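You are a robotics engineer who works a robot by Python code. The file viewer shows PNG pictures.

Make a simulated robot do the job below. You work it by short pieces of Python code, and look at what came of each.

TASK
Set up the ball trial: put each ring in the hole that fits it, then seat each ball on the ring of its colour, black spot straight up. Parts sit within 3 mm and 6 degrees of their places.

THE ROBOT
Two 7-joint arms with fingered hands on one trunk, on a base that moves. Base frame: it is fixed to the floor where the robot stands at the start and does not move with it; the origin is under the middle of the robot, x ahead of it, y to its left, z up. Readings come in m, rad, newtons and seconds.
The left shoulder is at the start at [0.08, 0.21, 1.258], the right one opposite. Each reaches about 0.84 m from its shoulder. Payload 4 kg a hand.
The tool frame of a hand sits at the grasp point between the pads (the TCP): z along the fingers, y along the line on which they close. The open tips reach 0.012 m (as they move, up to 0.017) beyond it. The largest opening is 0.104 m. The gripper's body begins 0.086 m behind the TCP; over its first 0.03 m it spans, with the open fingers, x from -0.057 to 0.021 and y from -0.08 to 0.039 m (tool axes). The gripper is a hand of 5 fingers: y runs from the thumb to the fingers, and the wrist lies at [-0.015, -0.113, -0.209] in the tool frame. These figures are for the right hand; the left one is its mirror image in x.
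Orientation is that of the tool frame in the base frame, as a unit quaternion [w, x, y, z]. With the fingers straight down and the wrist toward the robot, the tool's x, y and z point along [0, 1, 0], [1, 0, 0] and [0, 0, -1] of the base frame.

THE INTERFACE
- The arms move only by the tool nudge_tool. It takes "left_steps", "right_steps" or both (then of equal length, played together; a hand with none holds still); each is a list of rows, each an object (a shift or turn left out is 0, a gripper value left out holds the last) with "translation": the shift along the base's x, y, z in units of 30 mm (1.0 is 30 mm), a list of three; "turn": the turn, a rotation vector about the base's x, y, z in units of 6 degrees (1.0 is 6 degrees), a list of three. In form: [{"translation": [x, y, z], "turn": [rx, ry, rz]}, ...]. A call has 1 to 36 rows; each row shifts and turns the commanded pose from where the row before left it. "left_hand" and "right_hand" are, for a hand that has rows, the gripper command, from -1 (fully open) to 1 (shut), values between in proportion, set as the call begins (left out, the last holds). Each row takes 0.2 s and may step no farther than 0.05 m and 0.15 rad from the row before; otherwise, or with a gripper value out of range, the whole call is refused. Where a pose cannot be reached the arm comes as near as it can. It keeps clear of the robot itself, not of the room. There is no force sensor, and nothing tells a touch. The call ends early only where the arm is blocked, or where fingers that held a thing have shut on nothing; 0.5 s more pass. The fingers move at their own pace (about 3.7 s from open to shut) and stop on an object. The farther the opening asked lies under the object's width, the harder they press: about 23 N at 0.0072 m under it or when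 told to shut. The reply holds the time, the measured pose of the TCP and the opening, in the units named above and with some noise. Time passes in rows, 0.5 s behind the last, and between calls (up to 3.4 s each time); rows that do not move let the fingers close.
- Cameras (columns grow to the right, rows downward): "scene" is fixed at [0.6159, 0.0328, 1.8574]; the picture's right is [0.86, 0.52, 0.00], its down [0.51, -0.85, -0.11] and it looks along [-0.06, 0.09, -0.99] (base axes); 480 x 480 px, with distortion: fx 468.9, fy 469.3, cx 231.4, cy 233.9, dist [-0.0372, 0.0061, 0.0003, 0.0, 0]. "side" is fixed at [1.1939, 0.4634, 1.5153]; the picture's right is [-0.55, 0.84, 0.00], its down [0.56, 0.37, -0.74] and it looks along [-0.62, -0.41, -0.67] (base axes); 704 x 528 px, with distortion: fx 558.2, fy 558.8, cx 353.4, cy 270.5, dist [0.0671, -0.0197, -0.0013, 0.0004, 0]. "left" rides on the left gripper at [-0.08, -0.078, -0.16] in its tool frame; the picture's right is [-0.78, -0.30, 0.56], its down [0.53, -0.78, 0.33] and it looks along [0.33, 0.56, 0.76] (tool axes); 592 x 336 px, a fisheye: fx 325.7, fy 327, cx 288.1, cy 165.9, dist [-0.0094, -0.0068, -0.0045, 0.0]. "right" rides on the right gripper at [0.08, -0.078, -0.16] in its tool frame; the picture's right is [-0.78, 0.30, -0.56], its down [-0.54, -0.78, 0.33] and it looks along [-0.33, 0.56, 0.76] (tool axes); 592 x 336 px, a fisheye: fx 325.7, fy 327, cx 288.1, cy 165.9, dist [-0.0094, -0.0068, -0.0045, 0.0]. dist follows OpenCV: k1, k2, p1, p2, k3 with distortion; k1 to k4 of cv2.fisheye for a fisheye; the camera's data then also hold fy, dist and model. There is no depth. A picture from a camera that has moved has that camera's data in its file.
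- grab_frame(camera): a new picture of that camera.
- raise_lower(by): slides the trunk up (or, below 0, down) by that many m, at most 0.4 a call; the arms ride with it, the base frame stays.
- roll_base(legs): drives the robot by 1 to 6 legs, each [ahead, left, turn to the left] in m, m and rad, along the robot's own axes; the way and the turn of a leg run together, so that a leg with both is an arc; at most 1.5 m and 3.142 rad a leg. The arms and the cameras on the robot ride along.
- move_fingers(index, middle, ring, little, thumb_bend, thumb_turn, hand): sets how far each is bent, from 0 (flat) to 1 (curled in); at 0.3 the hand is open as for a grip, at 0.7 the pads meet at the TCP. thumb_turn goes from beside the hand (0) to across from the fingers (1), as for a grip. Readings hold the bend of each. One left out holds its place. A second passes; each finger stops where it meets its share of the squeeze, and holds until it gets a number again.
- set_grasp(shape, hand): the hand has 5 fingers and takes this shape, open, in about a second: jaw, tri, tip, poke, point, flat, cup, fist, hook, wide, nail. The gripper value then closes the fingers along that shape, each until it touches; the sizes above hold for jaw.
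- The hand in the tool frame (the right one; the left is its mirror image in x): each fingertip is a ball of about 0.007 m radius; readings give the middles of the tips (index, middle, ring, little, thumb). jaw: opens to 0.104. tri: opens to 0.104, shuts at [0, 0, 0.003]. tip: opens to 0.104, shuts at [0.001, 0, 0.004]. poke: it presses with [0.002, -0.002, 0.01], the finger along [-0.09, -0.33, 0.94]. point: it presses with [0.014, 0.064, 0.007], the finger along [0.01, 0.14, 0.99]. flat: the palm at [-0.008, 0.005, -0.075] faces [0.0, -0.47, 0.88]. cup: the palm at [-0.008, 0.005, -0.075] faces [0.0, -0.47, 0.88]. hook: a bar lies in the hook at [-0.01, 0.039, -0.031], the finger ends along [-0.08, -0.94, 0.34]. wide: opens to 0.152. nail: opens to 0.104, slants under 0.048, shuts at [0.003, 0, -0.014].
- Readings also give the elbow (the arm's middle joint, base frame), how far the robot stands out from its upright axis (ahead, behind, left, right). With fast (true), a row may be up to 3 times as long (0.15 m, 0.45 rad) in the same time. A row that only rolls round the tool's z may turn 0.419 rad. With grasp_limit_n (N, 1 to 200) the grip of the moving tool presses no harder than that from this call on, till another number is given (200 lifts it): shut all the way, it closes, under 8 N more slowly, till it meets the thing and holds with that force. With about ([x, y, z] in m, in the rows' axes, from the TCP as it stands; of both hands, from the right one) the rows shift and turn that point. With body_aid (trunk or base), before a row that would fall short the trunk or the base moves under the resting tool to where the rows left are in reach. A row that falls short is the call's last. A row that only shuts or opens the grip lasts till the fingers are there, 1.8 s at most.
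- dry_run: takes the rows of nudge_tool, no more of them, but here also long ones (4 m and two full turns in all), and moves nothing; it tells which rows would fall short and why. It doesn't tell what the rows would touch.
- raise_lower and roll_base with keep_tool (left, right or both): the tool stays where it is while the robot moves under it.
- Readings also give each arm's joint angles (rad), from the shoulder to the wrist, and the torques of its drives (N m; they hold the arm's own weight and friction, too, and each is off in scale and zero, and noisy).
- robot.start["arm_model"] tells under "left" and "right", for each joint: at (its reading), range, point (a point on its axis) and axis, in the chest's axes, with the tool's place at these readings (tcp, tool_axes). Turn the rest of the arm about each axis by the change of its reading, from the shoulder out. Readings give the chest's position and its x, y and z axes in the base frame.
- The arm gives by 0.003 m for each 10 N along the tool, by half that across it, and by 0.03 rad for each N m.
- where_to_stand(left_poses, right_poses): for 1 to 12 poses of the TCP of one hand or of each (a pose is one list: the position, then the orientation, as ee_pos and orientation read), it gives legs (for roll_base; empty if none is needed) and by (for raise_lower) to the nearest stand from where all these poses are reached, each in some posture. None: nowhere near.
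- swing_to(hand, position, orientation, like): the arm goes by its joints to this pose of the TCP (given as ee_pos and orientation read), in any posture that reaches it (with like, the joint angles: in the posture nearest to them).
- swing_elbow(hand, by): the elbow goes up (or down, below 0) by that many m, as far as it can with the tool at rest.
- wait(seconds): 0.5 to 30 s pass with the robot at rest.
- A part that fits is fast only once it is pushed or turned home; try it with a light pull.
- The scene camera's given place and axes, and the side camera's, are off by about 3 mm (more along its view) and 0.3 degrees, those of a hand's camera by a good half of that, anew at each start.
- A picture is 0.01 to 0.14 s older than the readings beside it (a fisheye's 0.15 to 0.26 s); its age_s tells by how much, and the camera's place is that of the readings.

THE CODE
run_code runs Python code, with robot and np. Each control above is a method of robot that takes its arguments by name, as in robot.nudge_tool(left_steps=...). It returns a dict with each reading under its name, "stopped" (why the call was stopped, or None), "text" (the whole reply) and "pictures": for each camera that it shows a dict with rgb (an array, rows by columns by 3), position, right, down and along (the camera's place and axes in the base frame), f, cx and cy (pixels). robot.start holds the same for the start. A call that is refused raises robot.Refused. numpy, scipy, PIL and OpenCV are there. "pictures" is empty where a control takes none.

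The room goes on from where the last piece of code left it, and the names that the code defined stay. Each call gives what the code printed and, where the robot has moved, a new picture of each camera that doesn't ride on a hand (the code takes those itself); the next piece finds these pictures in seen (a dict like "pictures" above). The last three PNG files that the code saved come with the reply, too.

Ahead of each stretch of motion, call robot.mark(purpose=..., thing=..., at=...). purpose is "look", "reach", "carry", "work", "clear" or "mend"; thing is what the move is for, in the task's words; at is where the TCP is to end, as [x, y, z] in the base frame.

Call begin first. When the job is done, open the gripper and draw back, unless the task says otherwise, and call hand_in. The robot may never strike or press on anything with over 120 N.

Request:
begin()

```text
The code runs in /workdir/runs/start0.
time: 0.0
left_ee_pos: [0.5165, 0.2912, 1.1512]
left_orientation: [0.0, 0.707, 0.707, -0.001]
left_gripper_width: 0.1035
left_shape: jaw
left_bend: [0.3, 0.3, 0.3, 0.3, 0.3, 0.97]
left_fingertips: [[-0.0055, 0.058, 0.0033], [0.0103, 0.0594, 0.0041], [0.0281, 0.0603, -0.0003], [0.0431, 0.0569, -0.019], [0.0002, -0.0589, 0.0025]]
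left_joint angles: [0.613, 1.042, -0.398, 1.772, 0.574, -2.016, 0.166]
left_joint torques: [0.17, 12.28, 1.26, 2.12, 0.04, 0.85, 0.06]
left_elbow: [0.282, 0.3593, 1.091]
right_ee_pos: [0.5361, -0.1353, 1.1071]
right_orientation: [0.0, 0.707, 0.707, -0.001]
right_gripper_width: 0.1037
right_shape: jaw
right_bend: [0.3, 0.3, 0.3, 0.3, 0.3, 0.97]
right_fingertips: [[0.0062, 0.0582, 0.0027], [-0.0103, 0.0585, 0.0031], [-0.0276, 0.0584, -0.0002], [-0.0435, 0.0566, -0.0183], [0.0003, -0.0587, 0.002]]
right_joint angles: [-0.534, 0.923, 0.466, 1.77, -0.459, -1.901, -0.202]
right_joint torques: [1.38, 13.22, -2.25, 1.64, 0.09, 0.64, 0.22]
right_elbow: [0.2736, -0.0851, 1.0637]
trunk travel left (down, up): [-0.633, 0.207]
robot x, y, heading: [0.0015, -0.004, -0.005]
stands out: [0.612, 0.27, 0.426, 0.297]
chest position: [0.0038, 0.0009, 1.2587]
chest axes: [[1.0, 0.0, -0.0028], [0.0, 1.0, -0.0009], [0.0028, 0.0009, 1.0]]
at 0 s; pictures: scene, side
```

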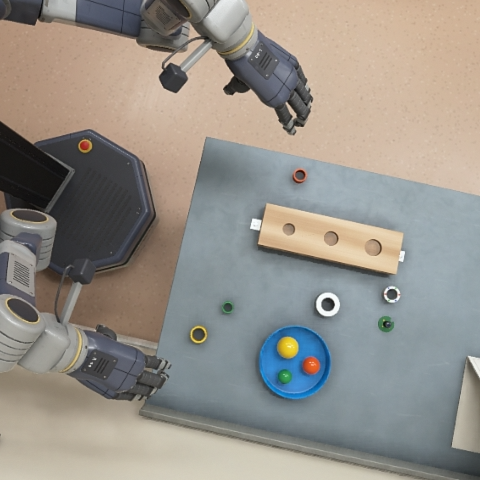

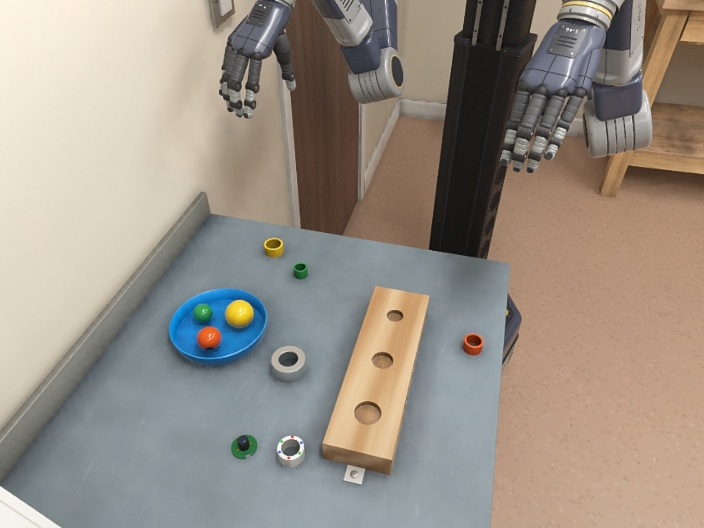

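```python
from PIL import Image
import cv2
print(robot.start.keys())
for k,v in robot.start['pictures'].items():
    print(k,{a:b for a,b in v.items() if a!='rgb'})
print(robot.start['arm_model'])
P={}
for c in ['scene','side','left','right']:
    r=robot.grab_frame(camera=c)
    P[c]=r['pictures'][c]
    print(c,{a:b for a,b in P[c].items() if a!='rgb'})
def crop(p,box,s,name):
    im=Image.fromarray(p['rgb'] if isinstance(p,dict) else p).crop(box)
    im=im.resize((int(im.width*s),int(im.height*s)),Image.BICUBIC); im.save(name)
crop(P['scene'],(170,150,430,410),4,'a.png')
crop(P['side'],(150,220,510,500),3,'b.png')
Image.fromarray(np.vstack([P['left']['rgb'],P['right']['rgb']])).resize((1184,1344),Image.BICUBIC).save('c.png')
```

```text
dict_keys(['stopped', 'text', 'time', 'left_ee_pos', 'left_orientation', 'left_gripper_width', 'left_shape', 'left_bend', 'left_fingertips', 'left_joint angles', 'left_joint torques', 'left_elbow', 'right_ee_pos', 'right_orientation', 'right_gripper_width', 'right_shape', 'right_bend', 'right_fingertips', 'right_joint angles', 'right_joint torques', 'right_elbow', 'trunk travel left (down, up)', 'robot x, y, heading', 'stands out', 'chest position', 'chest axes', 'pictures', 'arm_model'])
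scene {'position': array([0.6159, 0.0328, 1.8574]), 'right': array([0.8567, 0.5158, 0.    ]), 'down': array([ 0.5126, -0.8515, -0.1102]), 'along': array([-0.0569,  0.0944, -0.9939]), 'f': 468.9, 'cx': 231.4, 'cy': 233.9, 'fy': 469.3, 'dist': array([-0.0372,  0.0061,  0.0003,  0.    ,  0.    ]), 'model': 'radial', 'age_s': 0.101}
right {'position': array([ 0.4579, -0.055 ,  1.267 ]), 'right': array([ 0.2974, -0.7753,  0.5571]), 'down': array([-0.777 , -0.5357, -0.3307]), 'along': array([ 0.5548, -0.3345, -0.7617]), 'f': 325.7, 'cx': 288.1, 'cy': 165.9, 'fy': 327.0, 'dist': array([-0.0094, -0.0068, -0.0045,  0.    ]), 'model': 'fisheye', 'age_s': 0.219}
left {'position': array([0.4371, 0.2137, 1.3124]), 'right': array([-0.2962, -0.7766, -0.556 ]), 'down': array([-0.7775,  0.5341, -0.3319]), 'along': array([ 0.5548,  0.3339, -0.762 ]), 'f': 325.7, 'cx': 288.1, 'cy': 165.9, 'fy': 327.0, 'dist': array([-0.0094, -0.0068, -0.0045,  0.    ]), 'model': 'fisheye', 'age_s': 0.212}
side {'position': array([1.1939, 0.4634, 1.5153]), 'right': array([-0.5487,  0.836 ,  0.    ]), 'down': array([ 0.5584,  0.3665, -0.7442]), 'along': array([-0.6221, -0.4084, -0.668 ]), 'f': 558.2, 'cx': 353.4, 'cy': 270.5, 'fy': 558.8, 'dist': array([ 0.0671, -0.0197, -0.0013,  0.0004,  0.    ]), 'model': 'radial', 'age_s': 0.081}
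{'left': {'at': [0.61226, 1.04161, -0.39863, 1.77168, 0.57369, -2.01551, 0.16511], 'range': [[-1.8675, 1.8675], [-1.15192, 2.16421], [-2.56563, 2.56563], [0.03491, 2.56563], [-2.86234, 2.86234], [-2.00713, 2.00713], [-3.00197, 3.00197]], 'point': [[0.0762, 0.2088, 0.0705], [0.0764, 0.2089, 0.0005], [0.1401, 0.2536, -0.0447], [0.2768, 0.3589, -0.1661], [0.3035, 0.335, -0.0749], [0.3949, 0.3046, 0.1049], [0.4373, 0.3047, 0.0492]], 'axis': [[-0.0028, -0.0009, 1.0], [0.5747, -0.8184, 0.0009], [-0.7079, -0.4965, 0.5024], [0.3702, -0.8665, -0.3348], [-0.4482, 0.1491, -0.8814], [-0.1307, -0.9863, -0.1004], [-0.6055, -0.0008, 0.7959]], 'slides': [False, False, False, False, False, False, False], 'tcp': [0.5094, 0.2898, -0.1038], 'tool_axes': [[-0.0001, 1.0, 0.0009], [1.0, 0.0001, 0.0046], [0.0046, 0.0009, -1.0]]}, 'right': {'at': [-0.5332, 0.92276, 0.46513, 1.76924, -0.45815, -1.90101, -0.20176], 'range': [[-1.8675, 1.8675], [-1.15192, 2.16421], [-2.56563, 2.56563], [0.03491, 2.56563], [-2.86234, 2.86234], [-2.00713, 2.00713], [-3.00197, 3.00197]], 'point': [[0.0762, -0.2112, 0.0701], [0.0764, -0.2111, 0.0001], [0.1384, -0.1746, -0.054], [0.2691, -0.0871, -0.1946], [0.3048, -0.1129, -0.107], [0.4153, -0.1518, 0.0601], [0.4577, -0.1517, 0.0044]], 'axis': [[0.0028, 0.0009, -1.0], [0.5083, -0.8612, 0.0007], [0.6883, 0.4058, -0.6013], [0.2222, -0.907, -0.3578], [0.5414, -0.1904, 0.8189], [-0.1595, -0.9796, -0.1224], [0.6054, 0.0009, -0.7959]], 'slides': [False, False, False, False, False, False, False], 'tcp': [0.5297, -0.1365, -0.1486], 'tool_axes': [[-0.0001, 1.0, 0.0011], [1.0, 0.0001, 0.0045], [0.0045, 0.0011, -1.0]]}}
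scene {'position': array([0.6159, 0.0328, 1.8574]), 'right': array([0.8567, 0.5158, 0.    ]), 'down': array([ 0.5126, -0.8515, -0.1102]), 'along': array([-0.0569,  0.0944, -0.9939]), 'f': 468.9, 'cx': 231.4, 'cy': 233.9, 'fy': 469.3, 'dist': array([-0.0372,  0.0061,  0.0003,  0.    ,  0.    ]), 'model': 'radial', 'age_s': 0.101}
side {'position': array([1.1939, 0.4634, 1.5153]), 'right': array([-0.5487,  0.836 ,  0.    ]), 'down': array([ 0.5584,  0.3665, -0.7442]), 'along': array([-0.6221, -0.4084, -0.668 ]), 'f': 558.2, 'cx': 353.4, 'cy': 270.5, 'fy': 558.8, 'dist': array([ 0.0671, -0.0197, -0.0013,  0.0004,  0.    ]), 'model': 'radial', 'age_s': 0.081}
left {'position': array([0.4371, 0.2137, 1.3124]), 'right': array([-0.2962, -0.7766, -0.556 ]), 'down': array([-0.7775,  0.5341, -0.3319]), 'along': array([ 0.5548,  0.3339, -0.762 ]), 'f': 325.7, 'cx': 288.1, 'cy': 165.9, 'fy': 327.0, 'dist': array([-0.0094, -0.0068, -0.0045,  0.    ]), 'model': 'fisheye', 'age_s': 0.212}
right {'position': array([ 0.4579, -0.055 ,  1.267 ]), 'right': array([ 0.2974, -0.7753,  0.5571]), 'down': array([-0.777 , -0.5357, -0.3307]), 'along': array([ 0.5548, -0.3345, -0.7617]), 'f': 325.7, 'cx': 288.1, 'cy': 165.9, 'fy': 327.0, 'dist': array([-0.0094, -0.0068, -0.0045,  0.    ]), 'model': 'fisheye', 'age_s': 0.219}
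at 0 s; pictures: a.png, b.png, c.png
```

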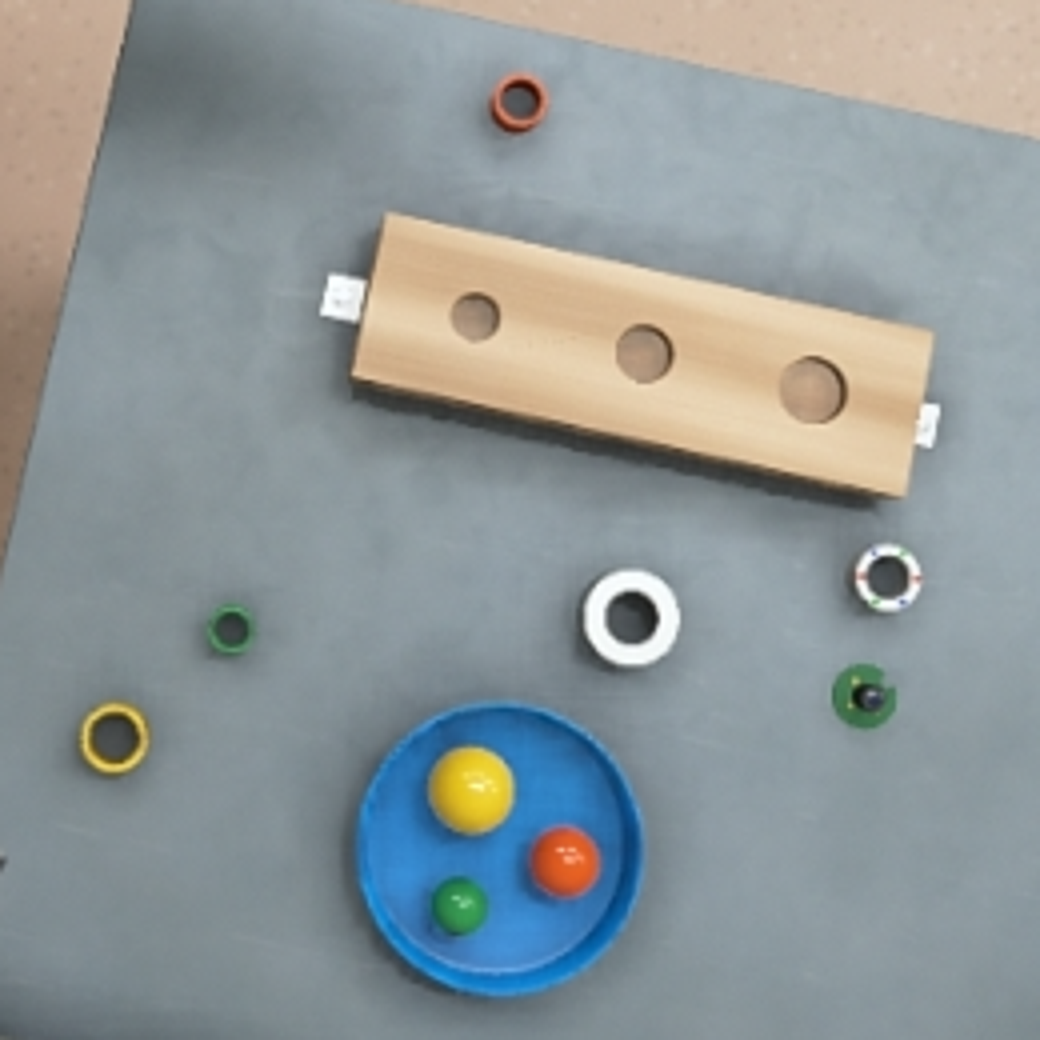

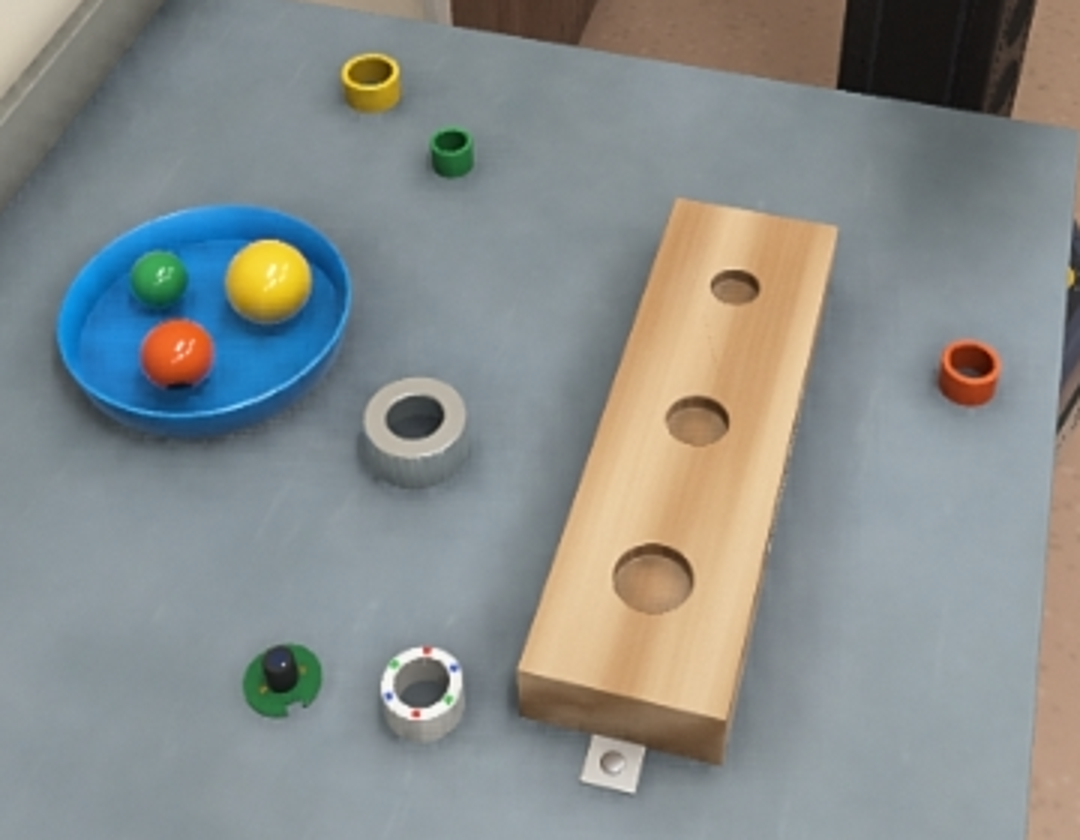

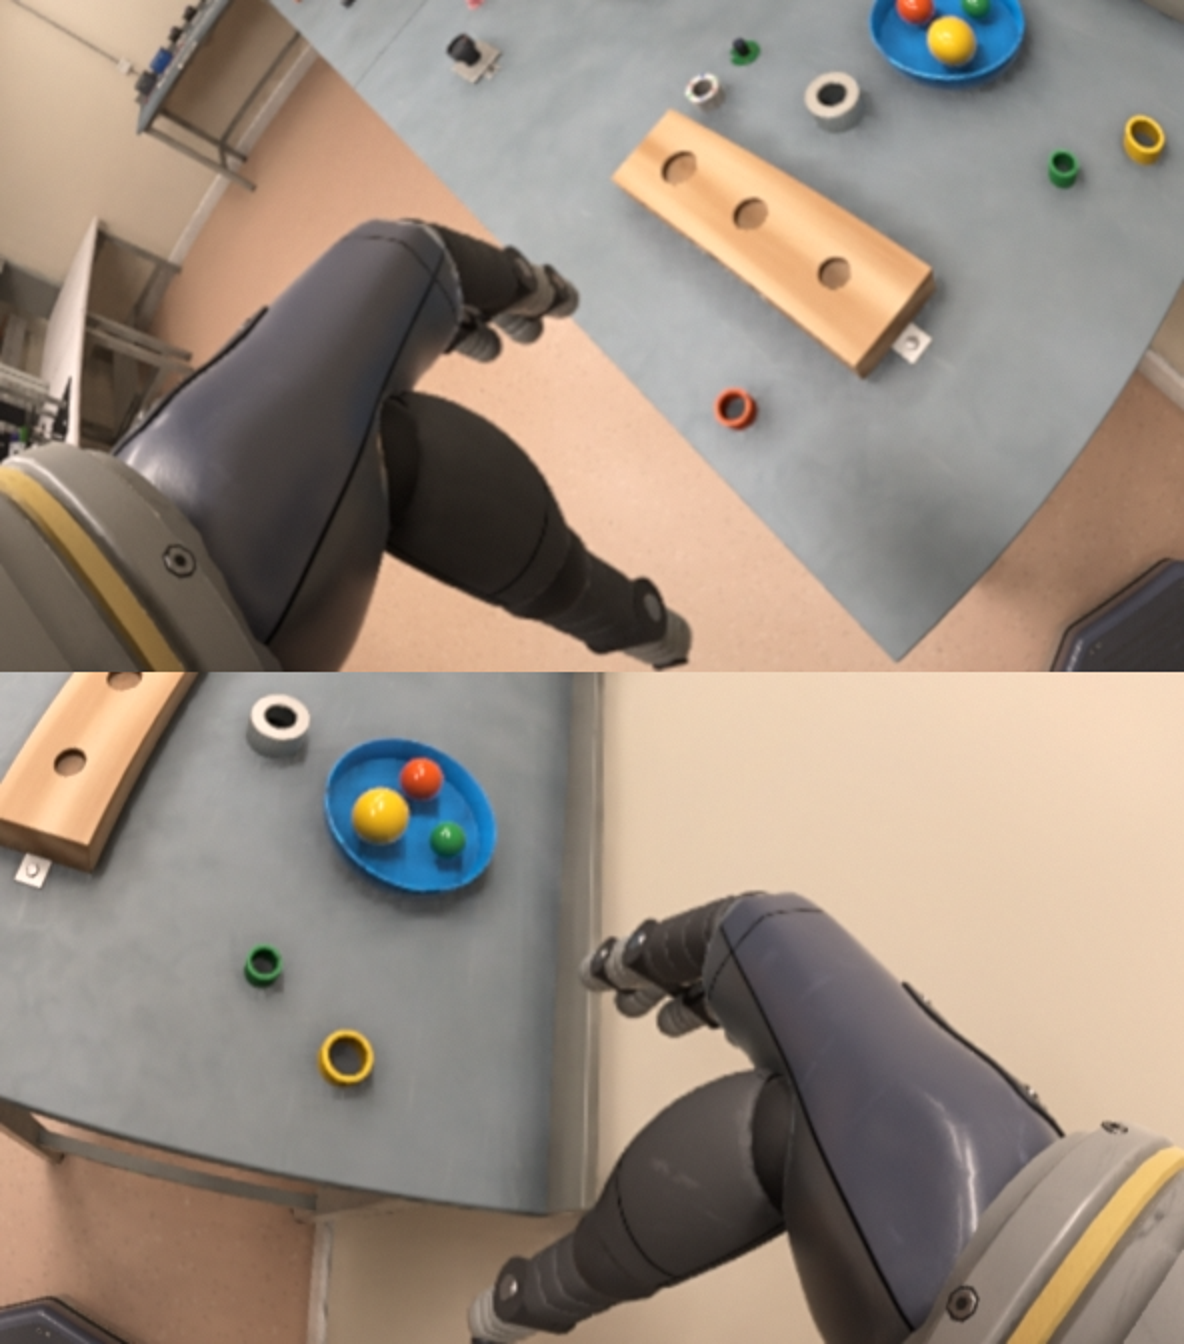

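```python
from scipy.optimize import least_squares
from scipy.spatial.transform import Rotation as Rot
def camR(p): 
    R=np.array([p['right'],p['down'],p['along']],float)
    u,s,vt=np.linalg.svd(R); return u@vt
def Kof(p): return np.array([[p['f'],0,p['cx']],[0,p['fy'],p['cy']],[0,0,1.]])
def proj(p,X):
    X=np.atleast_2d(np.array(X,float)); c=(X-np.array(p['position']))@camR(p).T
    if p['model']=='fisheye':
        r=np.hypot(c[:,0],c[:,1]); th=np.arctan2(r,c[:,2]); k=p['dist']
        td=th*(1+k[0]*th**2+k[1]*th**4+k[2]*th**6+k[3]*th**8)
        x=c[:,0]/np.maximum(r,1e-12)*td; y=c[:,1]/np.maximum(r,1e-12)*td
    else:
        x=c[:,0]/c[:,2]; y=c[:,1]/c[:,2]; k1,k2,p1,p2,k3=p['dist']; r2=x*x+y*y; f=1+k1*r2+k2*r2**2+k3*r2**3
        x,y=x*f+2*p1*x*y+p2*(r2+2*x*x), y*f+p1*(r2+2*y*y)+2*p2*x*y
    return np.stack([x*p['f']+p['cx'],y*p['fy']+p['cy']],1)
def ray(p,uv):
    uv=np.array(uv,float).reshape(-1,1,2)
    if p['model']=='fisheye':
        x=(uv[:,0,0]-p['cx'])/p['f']; y=(uv[:,0,1]-p['cy'])/p['fy']; td=np.hypot(x,y); th=td.copy(); k=p['dist']
        for i in range(20): th=td/(1+k[0]*th**2+k[1]*th**4+k[2]*th**6+k[3]*th**8)
        d=np.stack([np.sin(th)*x/np.maximum(td,1e-12),np.sin(th)*y/np.maximum(td,1e-12),np.cos(th)],1)
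    else:
        n=cv2.undistortPoints(uv,Kof(p),np.array(p['dist'],float)).reshape(-1,2)
        d=np.c_[n,np.ones(len(n))]
    d=d@camR(p); return d/np.linalg.norm(d,axis=1,keepdims=True)
def onz(p,uv,z):
    d=ray(p,uv); o=np.array(p['position']); return o+d*((z-o[2])/d[:,2])[:,None]
def tri(obs):
    A=np.zeros((3,3));b=np.zeros(3)
    for p,uv in obs:
        d=ray(p,uv)[0]; M=np.eye(3)-np.outer(d,d); A+=M;b+=M@np.array(p['position'])
    X=np.linalg.solve(A,b)
    return X,[np.round(proj(p,X)[0]-np.array(uv),1).tolist() for p,uv in obs]
def grab(c,n=4):
    ps=[robot.grab_frame(camera=c)['pictures'][c] for i in range(n)]
    p=dict(ps[-1]); p['rgbf']=np.mean([q['rgb'].astype(float) for q in ps],0); p['rgb']=np.clip(p['rgbf']+.5,0,255).astype(np.uint8)
    for k in ['position','right','down','along']: p[k]=np.mean([q[k] for q in ps],0)
    return p
np.set_printoptions(precision=4,suppress=True,linewidth=150)
P0={c:grab(c,8) for c in ['scene','side','left','right']}
print(robot.grab_frame(camera='scene')['time'] if 'time' in robot.grab_frame(camera='scene') else robot.grab_frame(camera='scene').keys())
def sc(x,y): return (170+(x+.5)/4-.5,150+(y+.5)/4-.5)
def sd(x,y): return (150+(x+.5)/3-.5,220+(y+.5)/3-.5)
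def lf(x,y): return ((x+.5)/2-.5,(y+.5)/2-.5)
def rt(x,y): return ((x+.5)/2-.5,(y-672+.5)/2-.5)
S,D,L,R_=[P0[c] for c in ['scene','side','left','right']]
ob={'yball':[(S,sc(471,790)),(D,sd(268,282)),(L,lf(952,41)),(R_,rt(380,815))],
'rball':[(S,sc(565,862)),(D,sd(177,355)),(R_,rt(421,778))],
'gball':[(S,sc(460,906)),(D,sd(159,279)),(R_,rt(447,839))],
'yring':[(S,sc(114,737)),(D,sd(371,69)),(L,lf(1145,133)),(R_,rt(346,1056))],
'gring':[(S,sc(231,628)),(D,sd(452,140)),(L,lf(1064,163)),(R_,rt(263,963))],
'rring':[(S,sc(520,98)),(D,sd(970,359)),(L,lf(734,406))],
'h1':[(S,sc(475,317)),(D,sd(735,287)),(L,lf(834,273)),(R_,rt(70,762))],
'h2':[(S,sc(644,353)),(D,sd(697,421)),(L,lf(750,214))],
'h3':[(S,sc(813,389)),(D,sd(653,578)),(L,lf(679,167))],
'c1':[(S,sc(386,212)),(D,sd(837,227)),(L,lf(858,368))],
'c2':[(S,sc(352,376)),(D,sd(678,198)),(L,lf(933,269)),(R_,rt(88,845))],
'c3':[(S,sc(905,497)),(D,sd(518,670)),(L,lf(669,110))],
'c4':[(S,sc(934,332)),(D,sd(727,718)),(L,lf(612,177))],
'tab':[(S,sc(342,298)),(L,lf(911,343)),(R_,rt(32,870))],
'tcorner':[(S,(206.5,137)),(D,(509,263)),(L,lf(897,661))]}
for k,v in ob.items(): print(k,*tri(v))
crop(S,(250,315,340,405),10,'a.png')
crop(D,(160,280,280,375),9,'b.png')
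crop(R_,(155,25,255,120),10,'c.png')
```

```text
dict_keys(['stopped', 'text', 'taken', 'pictures'])
yball [ 0.7816 -0.0174  0.8775] [[0.6, 1.7], [2.5, 0.3], [0.5, -0.5], [-0.5, 0.1]]
rball [ 0.842  -0.0244  0.8744] [[0.5, 1.9], [2.5, -0.1], [-0.2, 0.1]]
gball [ 0.8071 -0.0718  0.8714] [[0.3, 1.9], [2.5, 0.1], [-0.1, -0.1]]
yring [ 0.6098 -0.0902  0.8711] [[0.1, 1.7], [2.1, 0.6], [1.0, -0.2], [-0.4, -0.9]]
gring [ 0.6329 -0.0114  0.8692] [[0.1, 1.8], [2.0, 0.4], [1.0, -0.1], [-0.6, -1.0]]
rring [0.6211 0.3094 0.8704] [[0.2, 2.0], [2.8, -0.5], [0.2, 0.2]]
h1 [0.6593 0.1929 0.8877] [[0.5, 1.6], [2.3, 0.2], [1.3, -0.3], [-0.6, -0.4]]
h2 [0.7443 0.2221 0.8882] [[0.6, 1.6], [2.9, -0.2], [0.8, -0.2]]
h3 [0.8293 0.2509 0.8886] [[0.6, 1.7], [3.2, -0.3], [0.6, -0.1]]
c1 [0.5901 0.2159 0.8871] [[-0.2, 1.6], [2.4, -0.1], [-0.0, -0.4]]
c2 [0.6192 0.1328 0.8874] [[0.0, 1.6], [1.6, 0.3], [0.5, -0.4], [-0.9, -0.4]]
c3 [0.8976 0.2278 0.8879] [[0.7, 1.2], [3.6, 0.1], [0.9, -0.6]]
c4 [0.8688 0.3098 0.8886] [[0.4, 1.6], [2.5, -0.5], [0.1, 0.2]]
tab [0.5936 0.1722 0.8531] [[0.7, 0.8], [1.1, 0.7], [-1.0, -0.5]]
tcorner [0.4017 0.2826 0.8506] [[0.2, 1.3], [1.9, -0.3], [0.6, -0.0]]
at 0 s; pictures: a.png, b.png, c.png
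```

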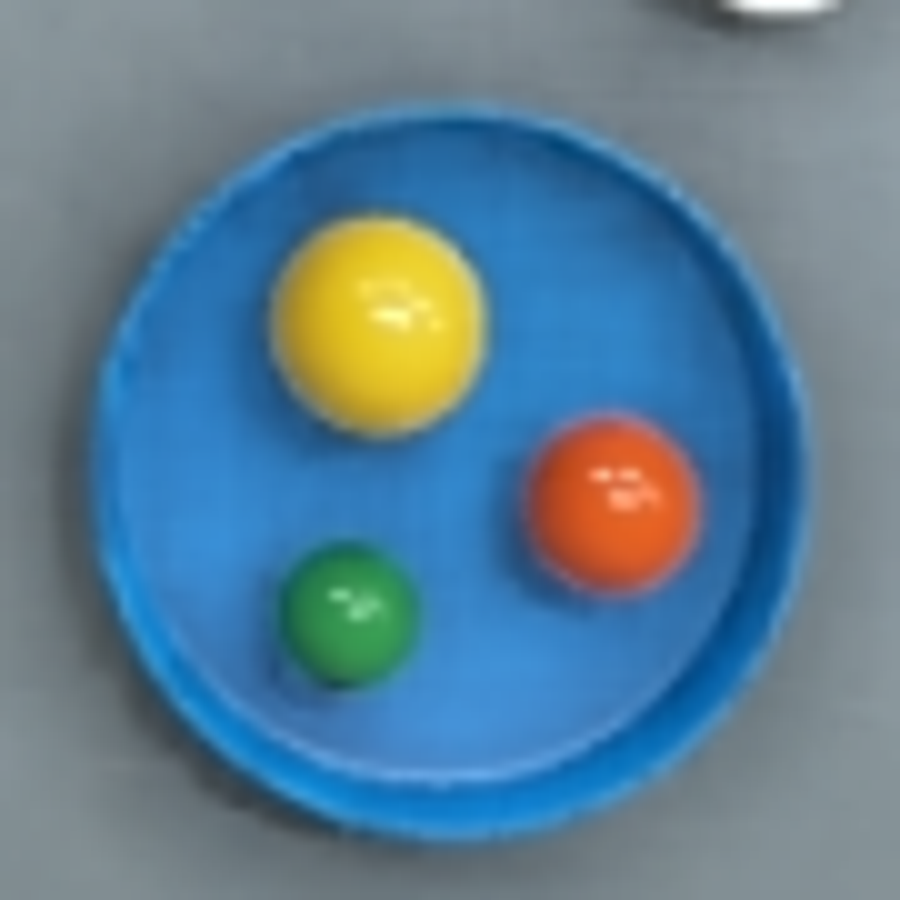

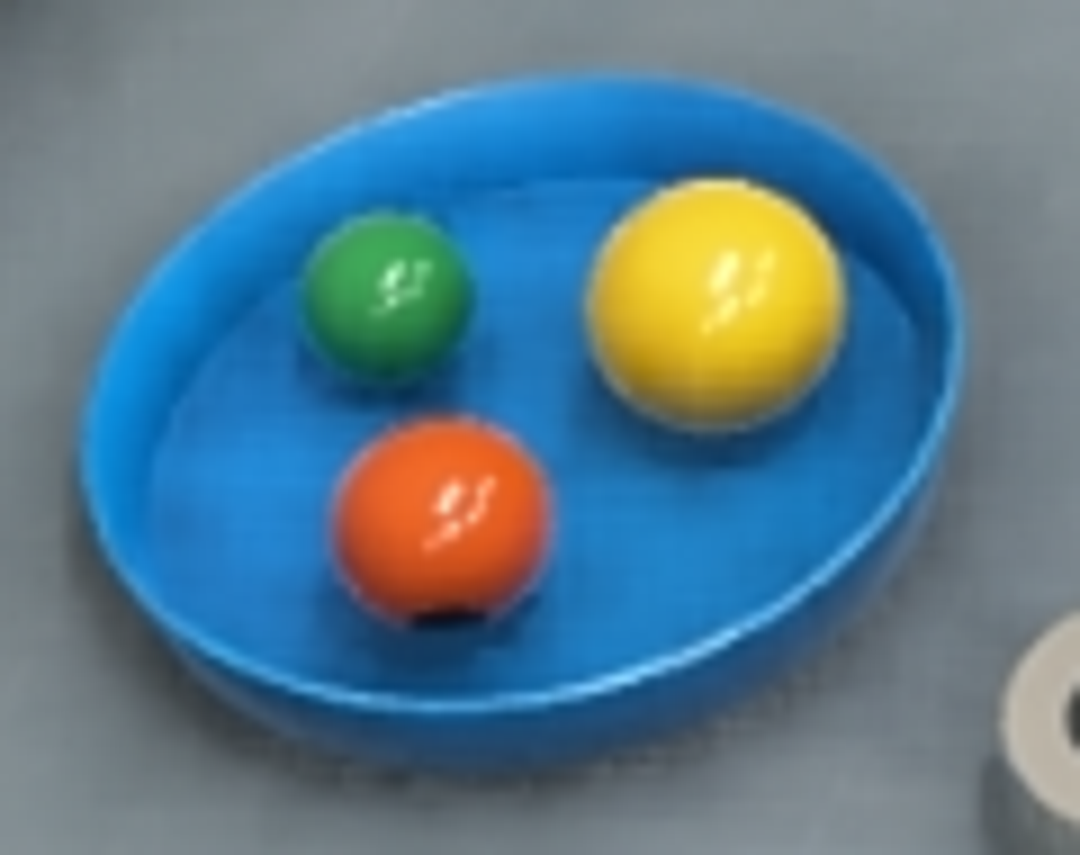

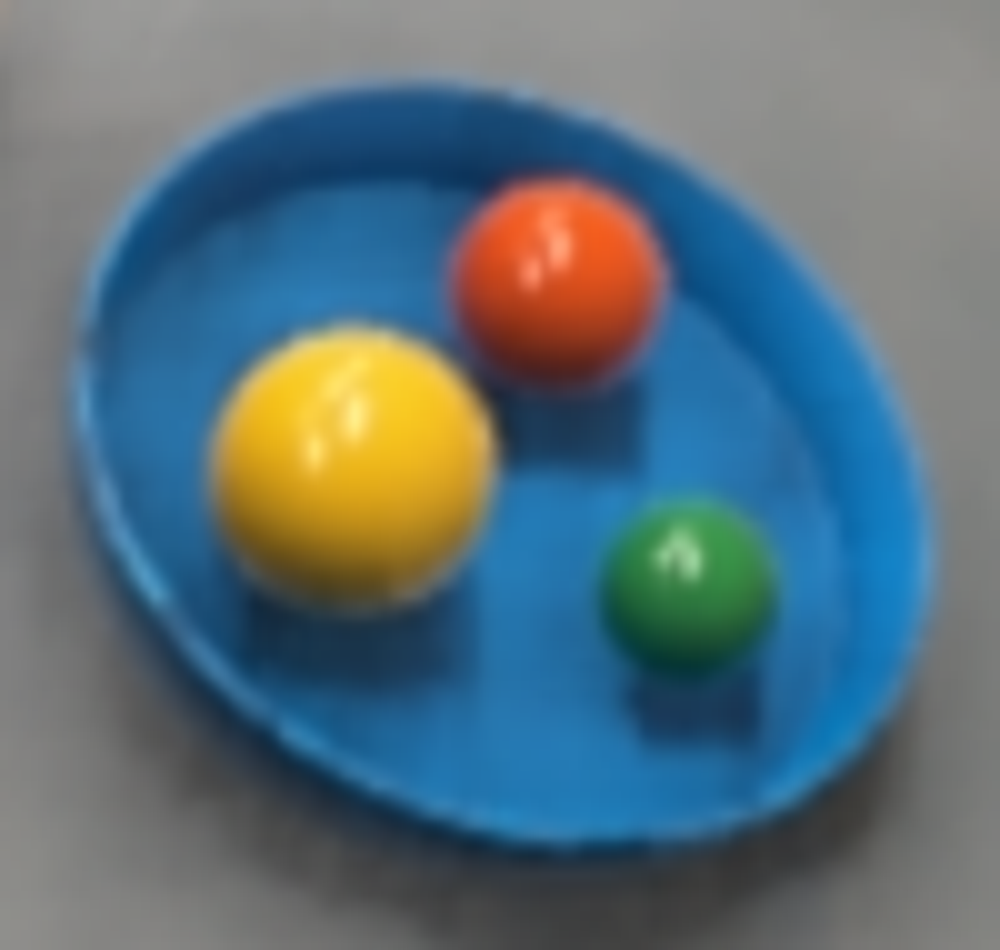

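```python
X0={k:tri(v)[0] for k,v in ob.items()}
def tile(p,X,half_m=0.03,out=300,ov=None):
    uv=proj(p,X)[0]; d=np.linalg.norm(np.array(X)-p['position']); h=half_m/d*p['f']; s=out/(2*h)
    M=np.array([[s,0,out/2-s*uv[0]],[0,s,out/2-s*uv[1]]])
    im=cv2.warpAffine(p['rgb'],M,(out,out),flags=cv2.INTER_CUBIC)
    if ov is not None:
        for pts,col in ov:
            for q in pts:
                w=M@np.r_[q,1]; cv2.circle(im,(int(round(w[0]*16)),int(round(w[1]*16))),16,col,-1,cv2.LINE_AA,4)
    return im
Image.fromarray(np.vstack([np.hstack([tile(p,X0[k]) for p in [S,D,L,R_]]) for k in ['gring','rring','yring']])).save('a.png')
Image.fromarray(np.vstack([np.hstack([tile(p,X0[k]) for p in [S,D,L,R_]]) for k in ['h1','h2','h3']])).save('b.png')
crop(D,(0,0,704,528),2,'c.png')
```

```text
at 0 s; pictures: a.png, b.png, c.png
```

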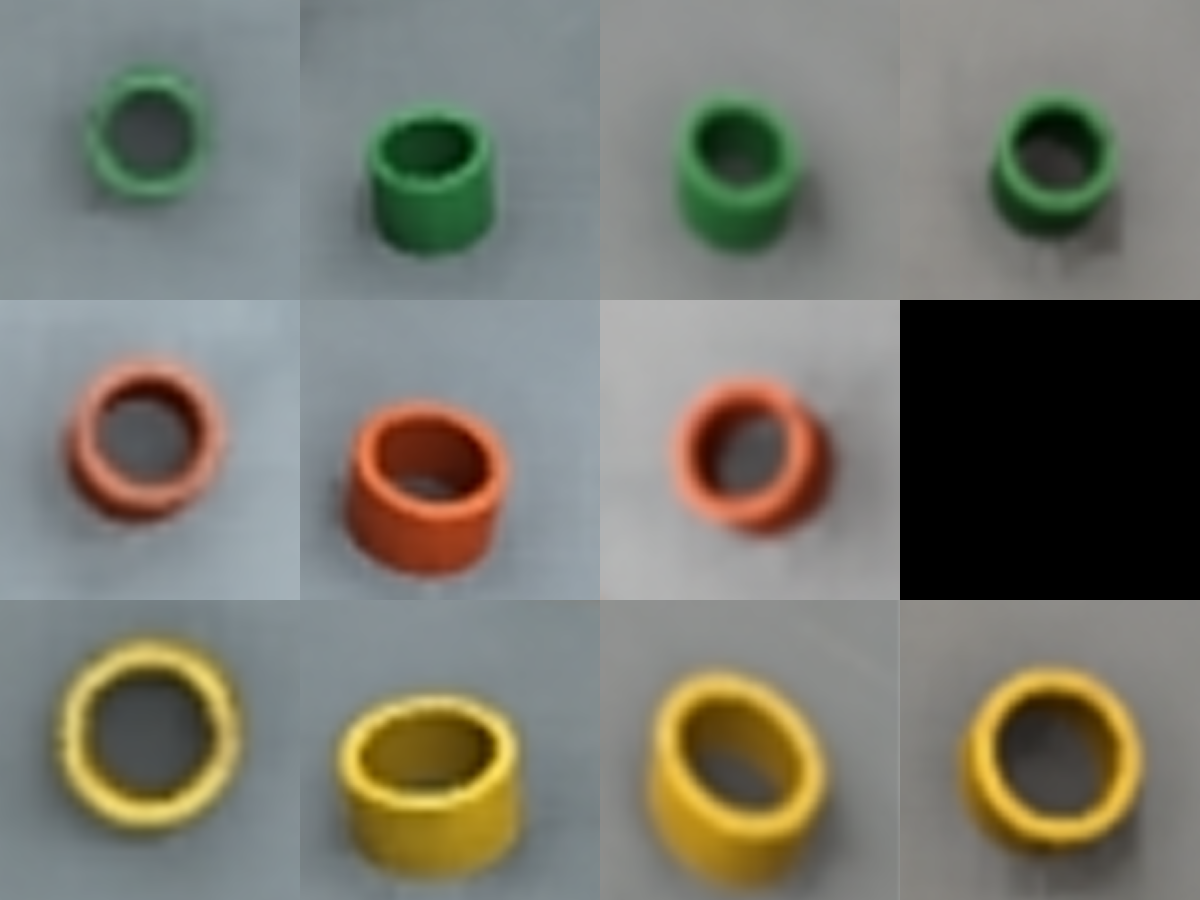

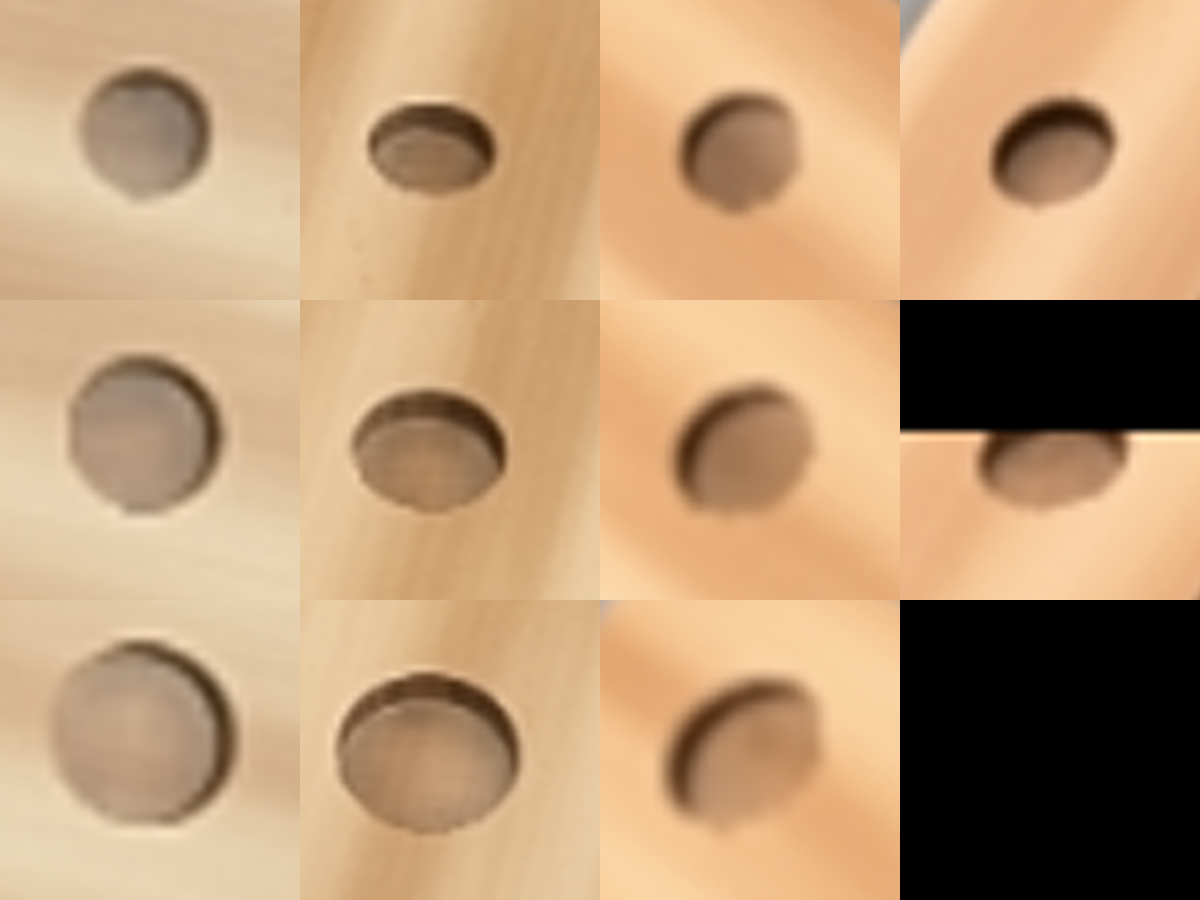

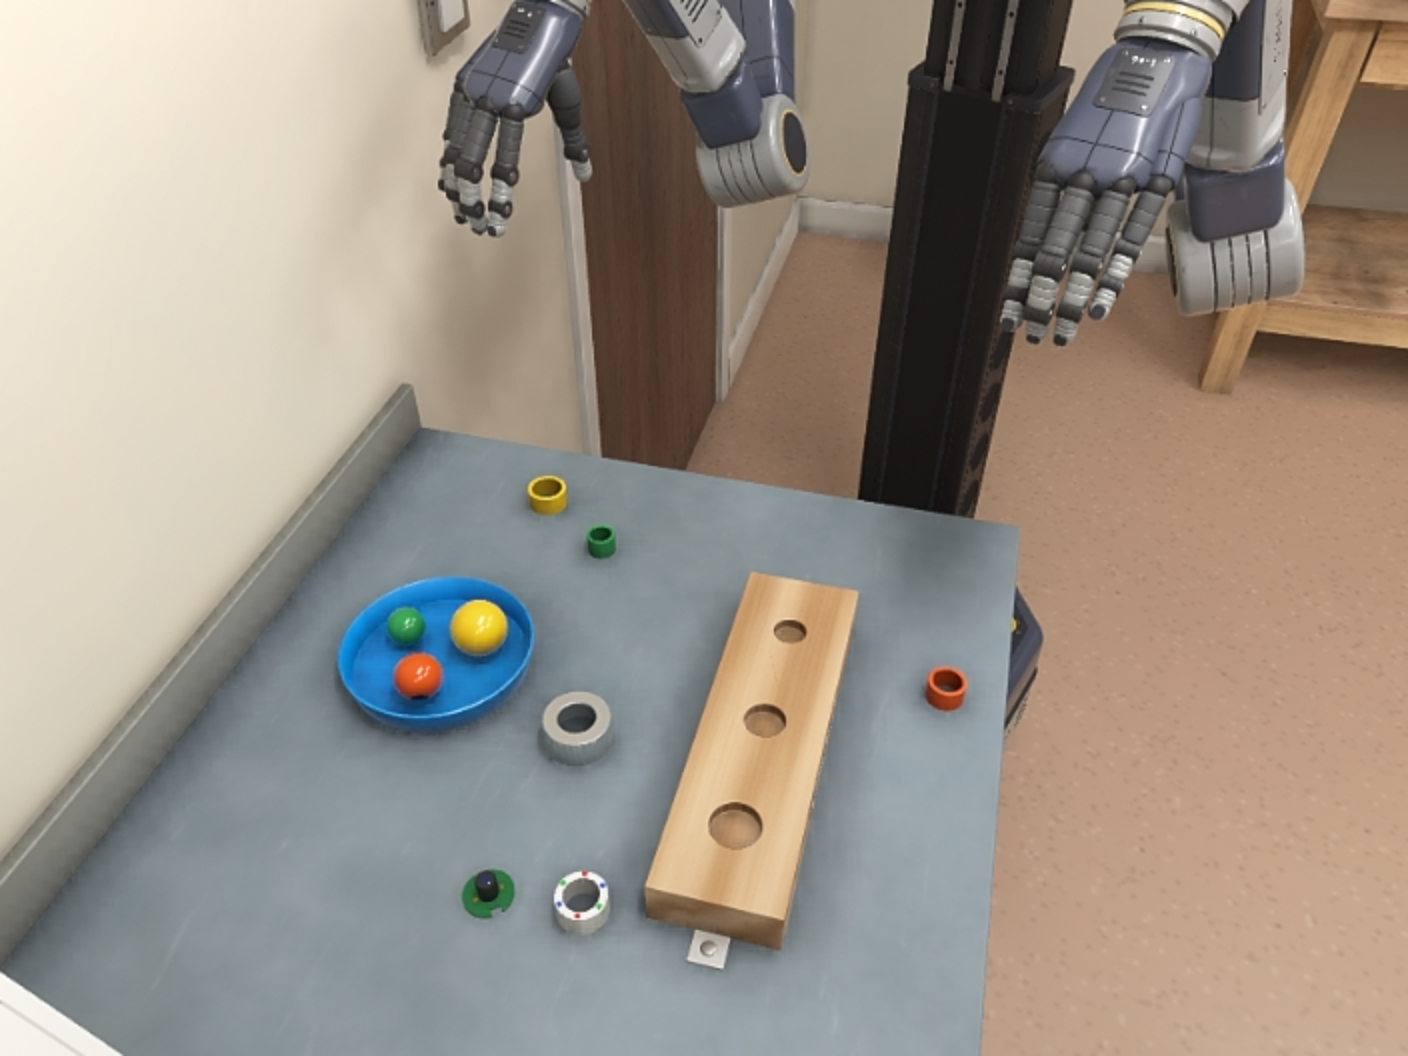

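```python
from scipy.ndimage import map_coordinates, gaussian_filter1d
print(np.std([robot.grab_frame(camera='right')['pictures']['right']['position'] for i in range(6)],0))
print(robot.grab_frame(camera='right')['text'])
for c in P0: P0[c]['cam']=c
_grab=grab
def grab(c,n=4):
    p=_grab(c,n); p['cam']=c; return p
CAL={c:np.zeros(6) for c in P0}
def cor(p,cal=None,extra=None):
    c=(CAL if cal is None else cal)[p['cam']].copy()
    if extra is not None: c=c+extra
    R=camR(p); q=dict(p); q['position']=np.array(p['position'])+c[:3]@R
    R2=Rot.from_rotvec(c[3:]).as_matrix()@R; q['right'],q['down'],q['along']=R2; return q
def circ(C,r,ang,n=(0,0,1)):
    n=np.array(n,float); n/=np.linalg.norm(n); a=np.cross([0,1,0],n); a/=np.linalg.norm(a); b=np.cross(n,a)
    return np.array(C)+r*(np.outer(np.cos(ang),a)+np.outer(np.sin(ang),b))
def sil(p,C,r,ang):
    v=np.array(p['position'])-C; d=np.linalg.norm(v); n=v/d
    return circ(C+n*r*r/d,r*np.sqrt(1-r*r/d/d),ang,n)
def findedge(img,uv,nrm,w=2.0,sign=0,thr=3):
    ts=np.arange(-w-1,w+1.001,0.1); out=[];ok=[]
    if img.ndim==2: img=img[...,None]
    for q,n in zip(uv,nrm):
        pts=q+np.outer(ts,n)
        if pts.min()<1 or pts[:,0].max()>img.shape[1]-2 or pts[:,1].max()>img.shape[0]-2: out.append(q);ok.append(False);continue
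        pr=np.stack([cv2.remap(np.ascontiguousarray(img[...,k],np.float32),pts[None,:,0].astype(np.float32),pts[None,:,1].astype(np.float32),cv2.INTER_CUBIC)[0] for k in range(img.shape[2])],1)
        g=gaussian_filter1d(pr,4,axis=0,order=1)*10
        s=np.linalg.norm(g,axis=1) if sign==0 else sign*g.sum(1)
        s2=s[10:-10]; i=np.argmax(s2)
        good=0<i<len(s2)-1 and s2[i]>thr
        t=ts[10+i]
        if good:
            den=s2[i-1]-2*s2[i]+s2[i+1]
            if den<0: t+=0.1*0.5*(s2[i-1]-s2[i+1])/den
        out.append(q+t*n); ok.append(good)
    return np.array(out),np.array(ok)
# first: point bundle
keys=list(ob); cams=list(P0)
def res(x):
    cal={c:x[6*i:6*i+6] for i,c in enumerate(cams)}; Xs=x[24:].reshape(-1,3); r=[]
    Q={c:cor(P0[c],cal) for c in cams}
    for k,X in zip(keys,Xs):
        if k=='tab': r+=list((X-X0[k])*1000); continue
        for p,uv in ob[k]: r+=list((proj(Q[p['cam']],X)[0]-uv)/0.3)
    for c in cams:
        s=1 if c in('scene','side') else .55
        r+=list(cal[c]/(s*np.array([.002,.002,.004,.0035,.0035,.0035])))
    return np.array(r)
x=np.r_[np.zeros(24),np.concatenate([X0[k] for k in keys])]
o=least_squares(res,x,loss='soft_l1',x_scale=0.001)
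for i,c in enumerate(cams): CAL[c]=o.x[6*i:6*i+6].copy(); print(c,CAL[c])
X1=dict(zip(keys,o.x[24:].reshape(-1,3)))
for k in X1: print(k,X1[k])
print(np.std(o.fun))
Sc,Dc,Lc,Rc=[cor(P0[c]) for c in cams]
print('wall foot',onz(Dc,[(210.5,214),(3,487)],0.85))
print('lip top',tri([(Dc,(205.5,192)),(Sc,(139,414))]))
print('dish rim',onz(Sc,[(259,362),(331,362),(295,325),(295,399)],0.875))
print('grey',tri([(Sc,sc(632,617)),(Dc,sd(415,417))]), tri([(Sc,sc(888,577)),(Dc,sd(422,682))]),tri([(Sc,sc(871,698)),(Dc,sd(279,657))]))
```

```text
[0. 0. 0.]
taken
scene [ 0.0003  0.0009 -0.0023  0.0032 -0.0007  0.0003]
side [ 0.0018 -0.0001 -0.0002  0.0024 -0.0012  0.0015]
left [ 0.0005 -0.     -0.0005 -0.0008 -0.0009 -0.0008]
right [-0.0001 -0.0003  0.0001  0.0004  0.0004  0.0002]
yball [ 0.7828 -0.018   0.8756]
rball [ 0.8437 -0.0244  0.8725]
gball [ 0.8087 -0.0721  0.8693]
yring [ 0.6103 -0.0911  0.8687]
gring [ 0.6336 -0.012   0.8671]
rring [0.6224 0.3093 0.8678]
h1 [0.6602 0.193  0.8859]
h2 [0.7457 0.222  0.8862]
h3 [0.831  0.2507 0.8868]
c1 [0.5904 0.2156 0.8842]
c2 [0.62   0.1327 0.8856]
c3 [0.8992 0.2273 0.8864]
c4 [0.8704 0.3102 0.8869]
tab [0.5936 0.1722 0.8531]
tcorner [0.4016 0.283  0.8473]
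0.7275886985255254
wall foot [[ 0.5921 -0.2686  0.85  ]
 [ 1.1405 -0.0792  0.85  ]]
lip top (array([ 0.5893, -0.2797,  0.8969]), [[-2.4, -0.2], [-0.3, -2.4]])
dish rim [[ 0.7479 -0.0744  0.875 ]
 [ 0.8752  0.0019  0.875 ]
 [ 0.7735  0.0286  0.875 ]
 [ 0.8491 -0.1003  0.875 ]]
grey (array([0.8103, 0.1011, 0.8737]), [[0.0, 0.0], [0.1, -0.0]]) (array([0.9174, 0.1892, 0.8677]), [[0.0, 0.1], [0.1, -0.0]]) (array([0.9409, 0.1297, 0.8663]), [[0.0, 0.1], [0.2, -0.0]])
at 0 s; pictures: none, as the robot has not moved
```

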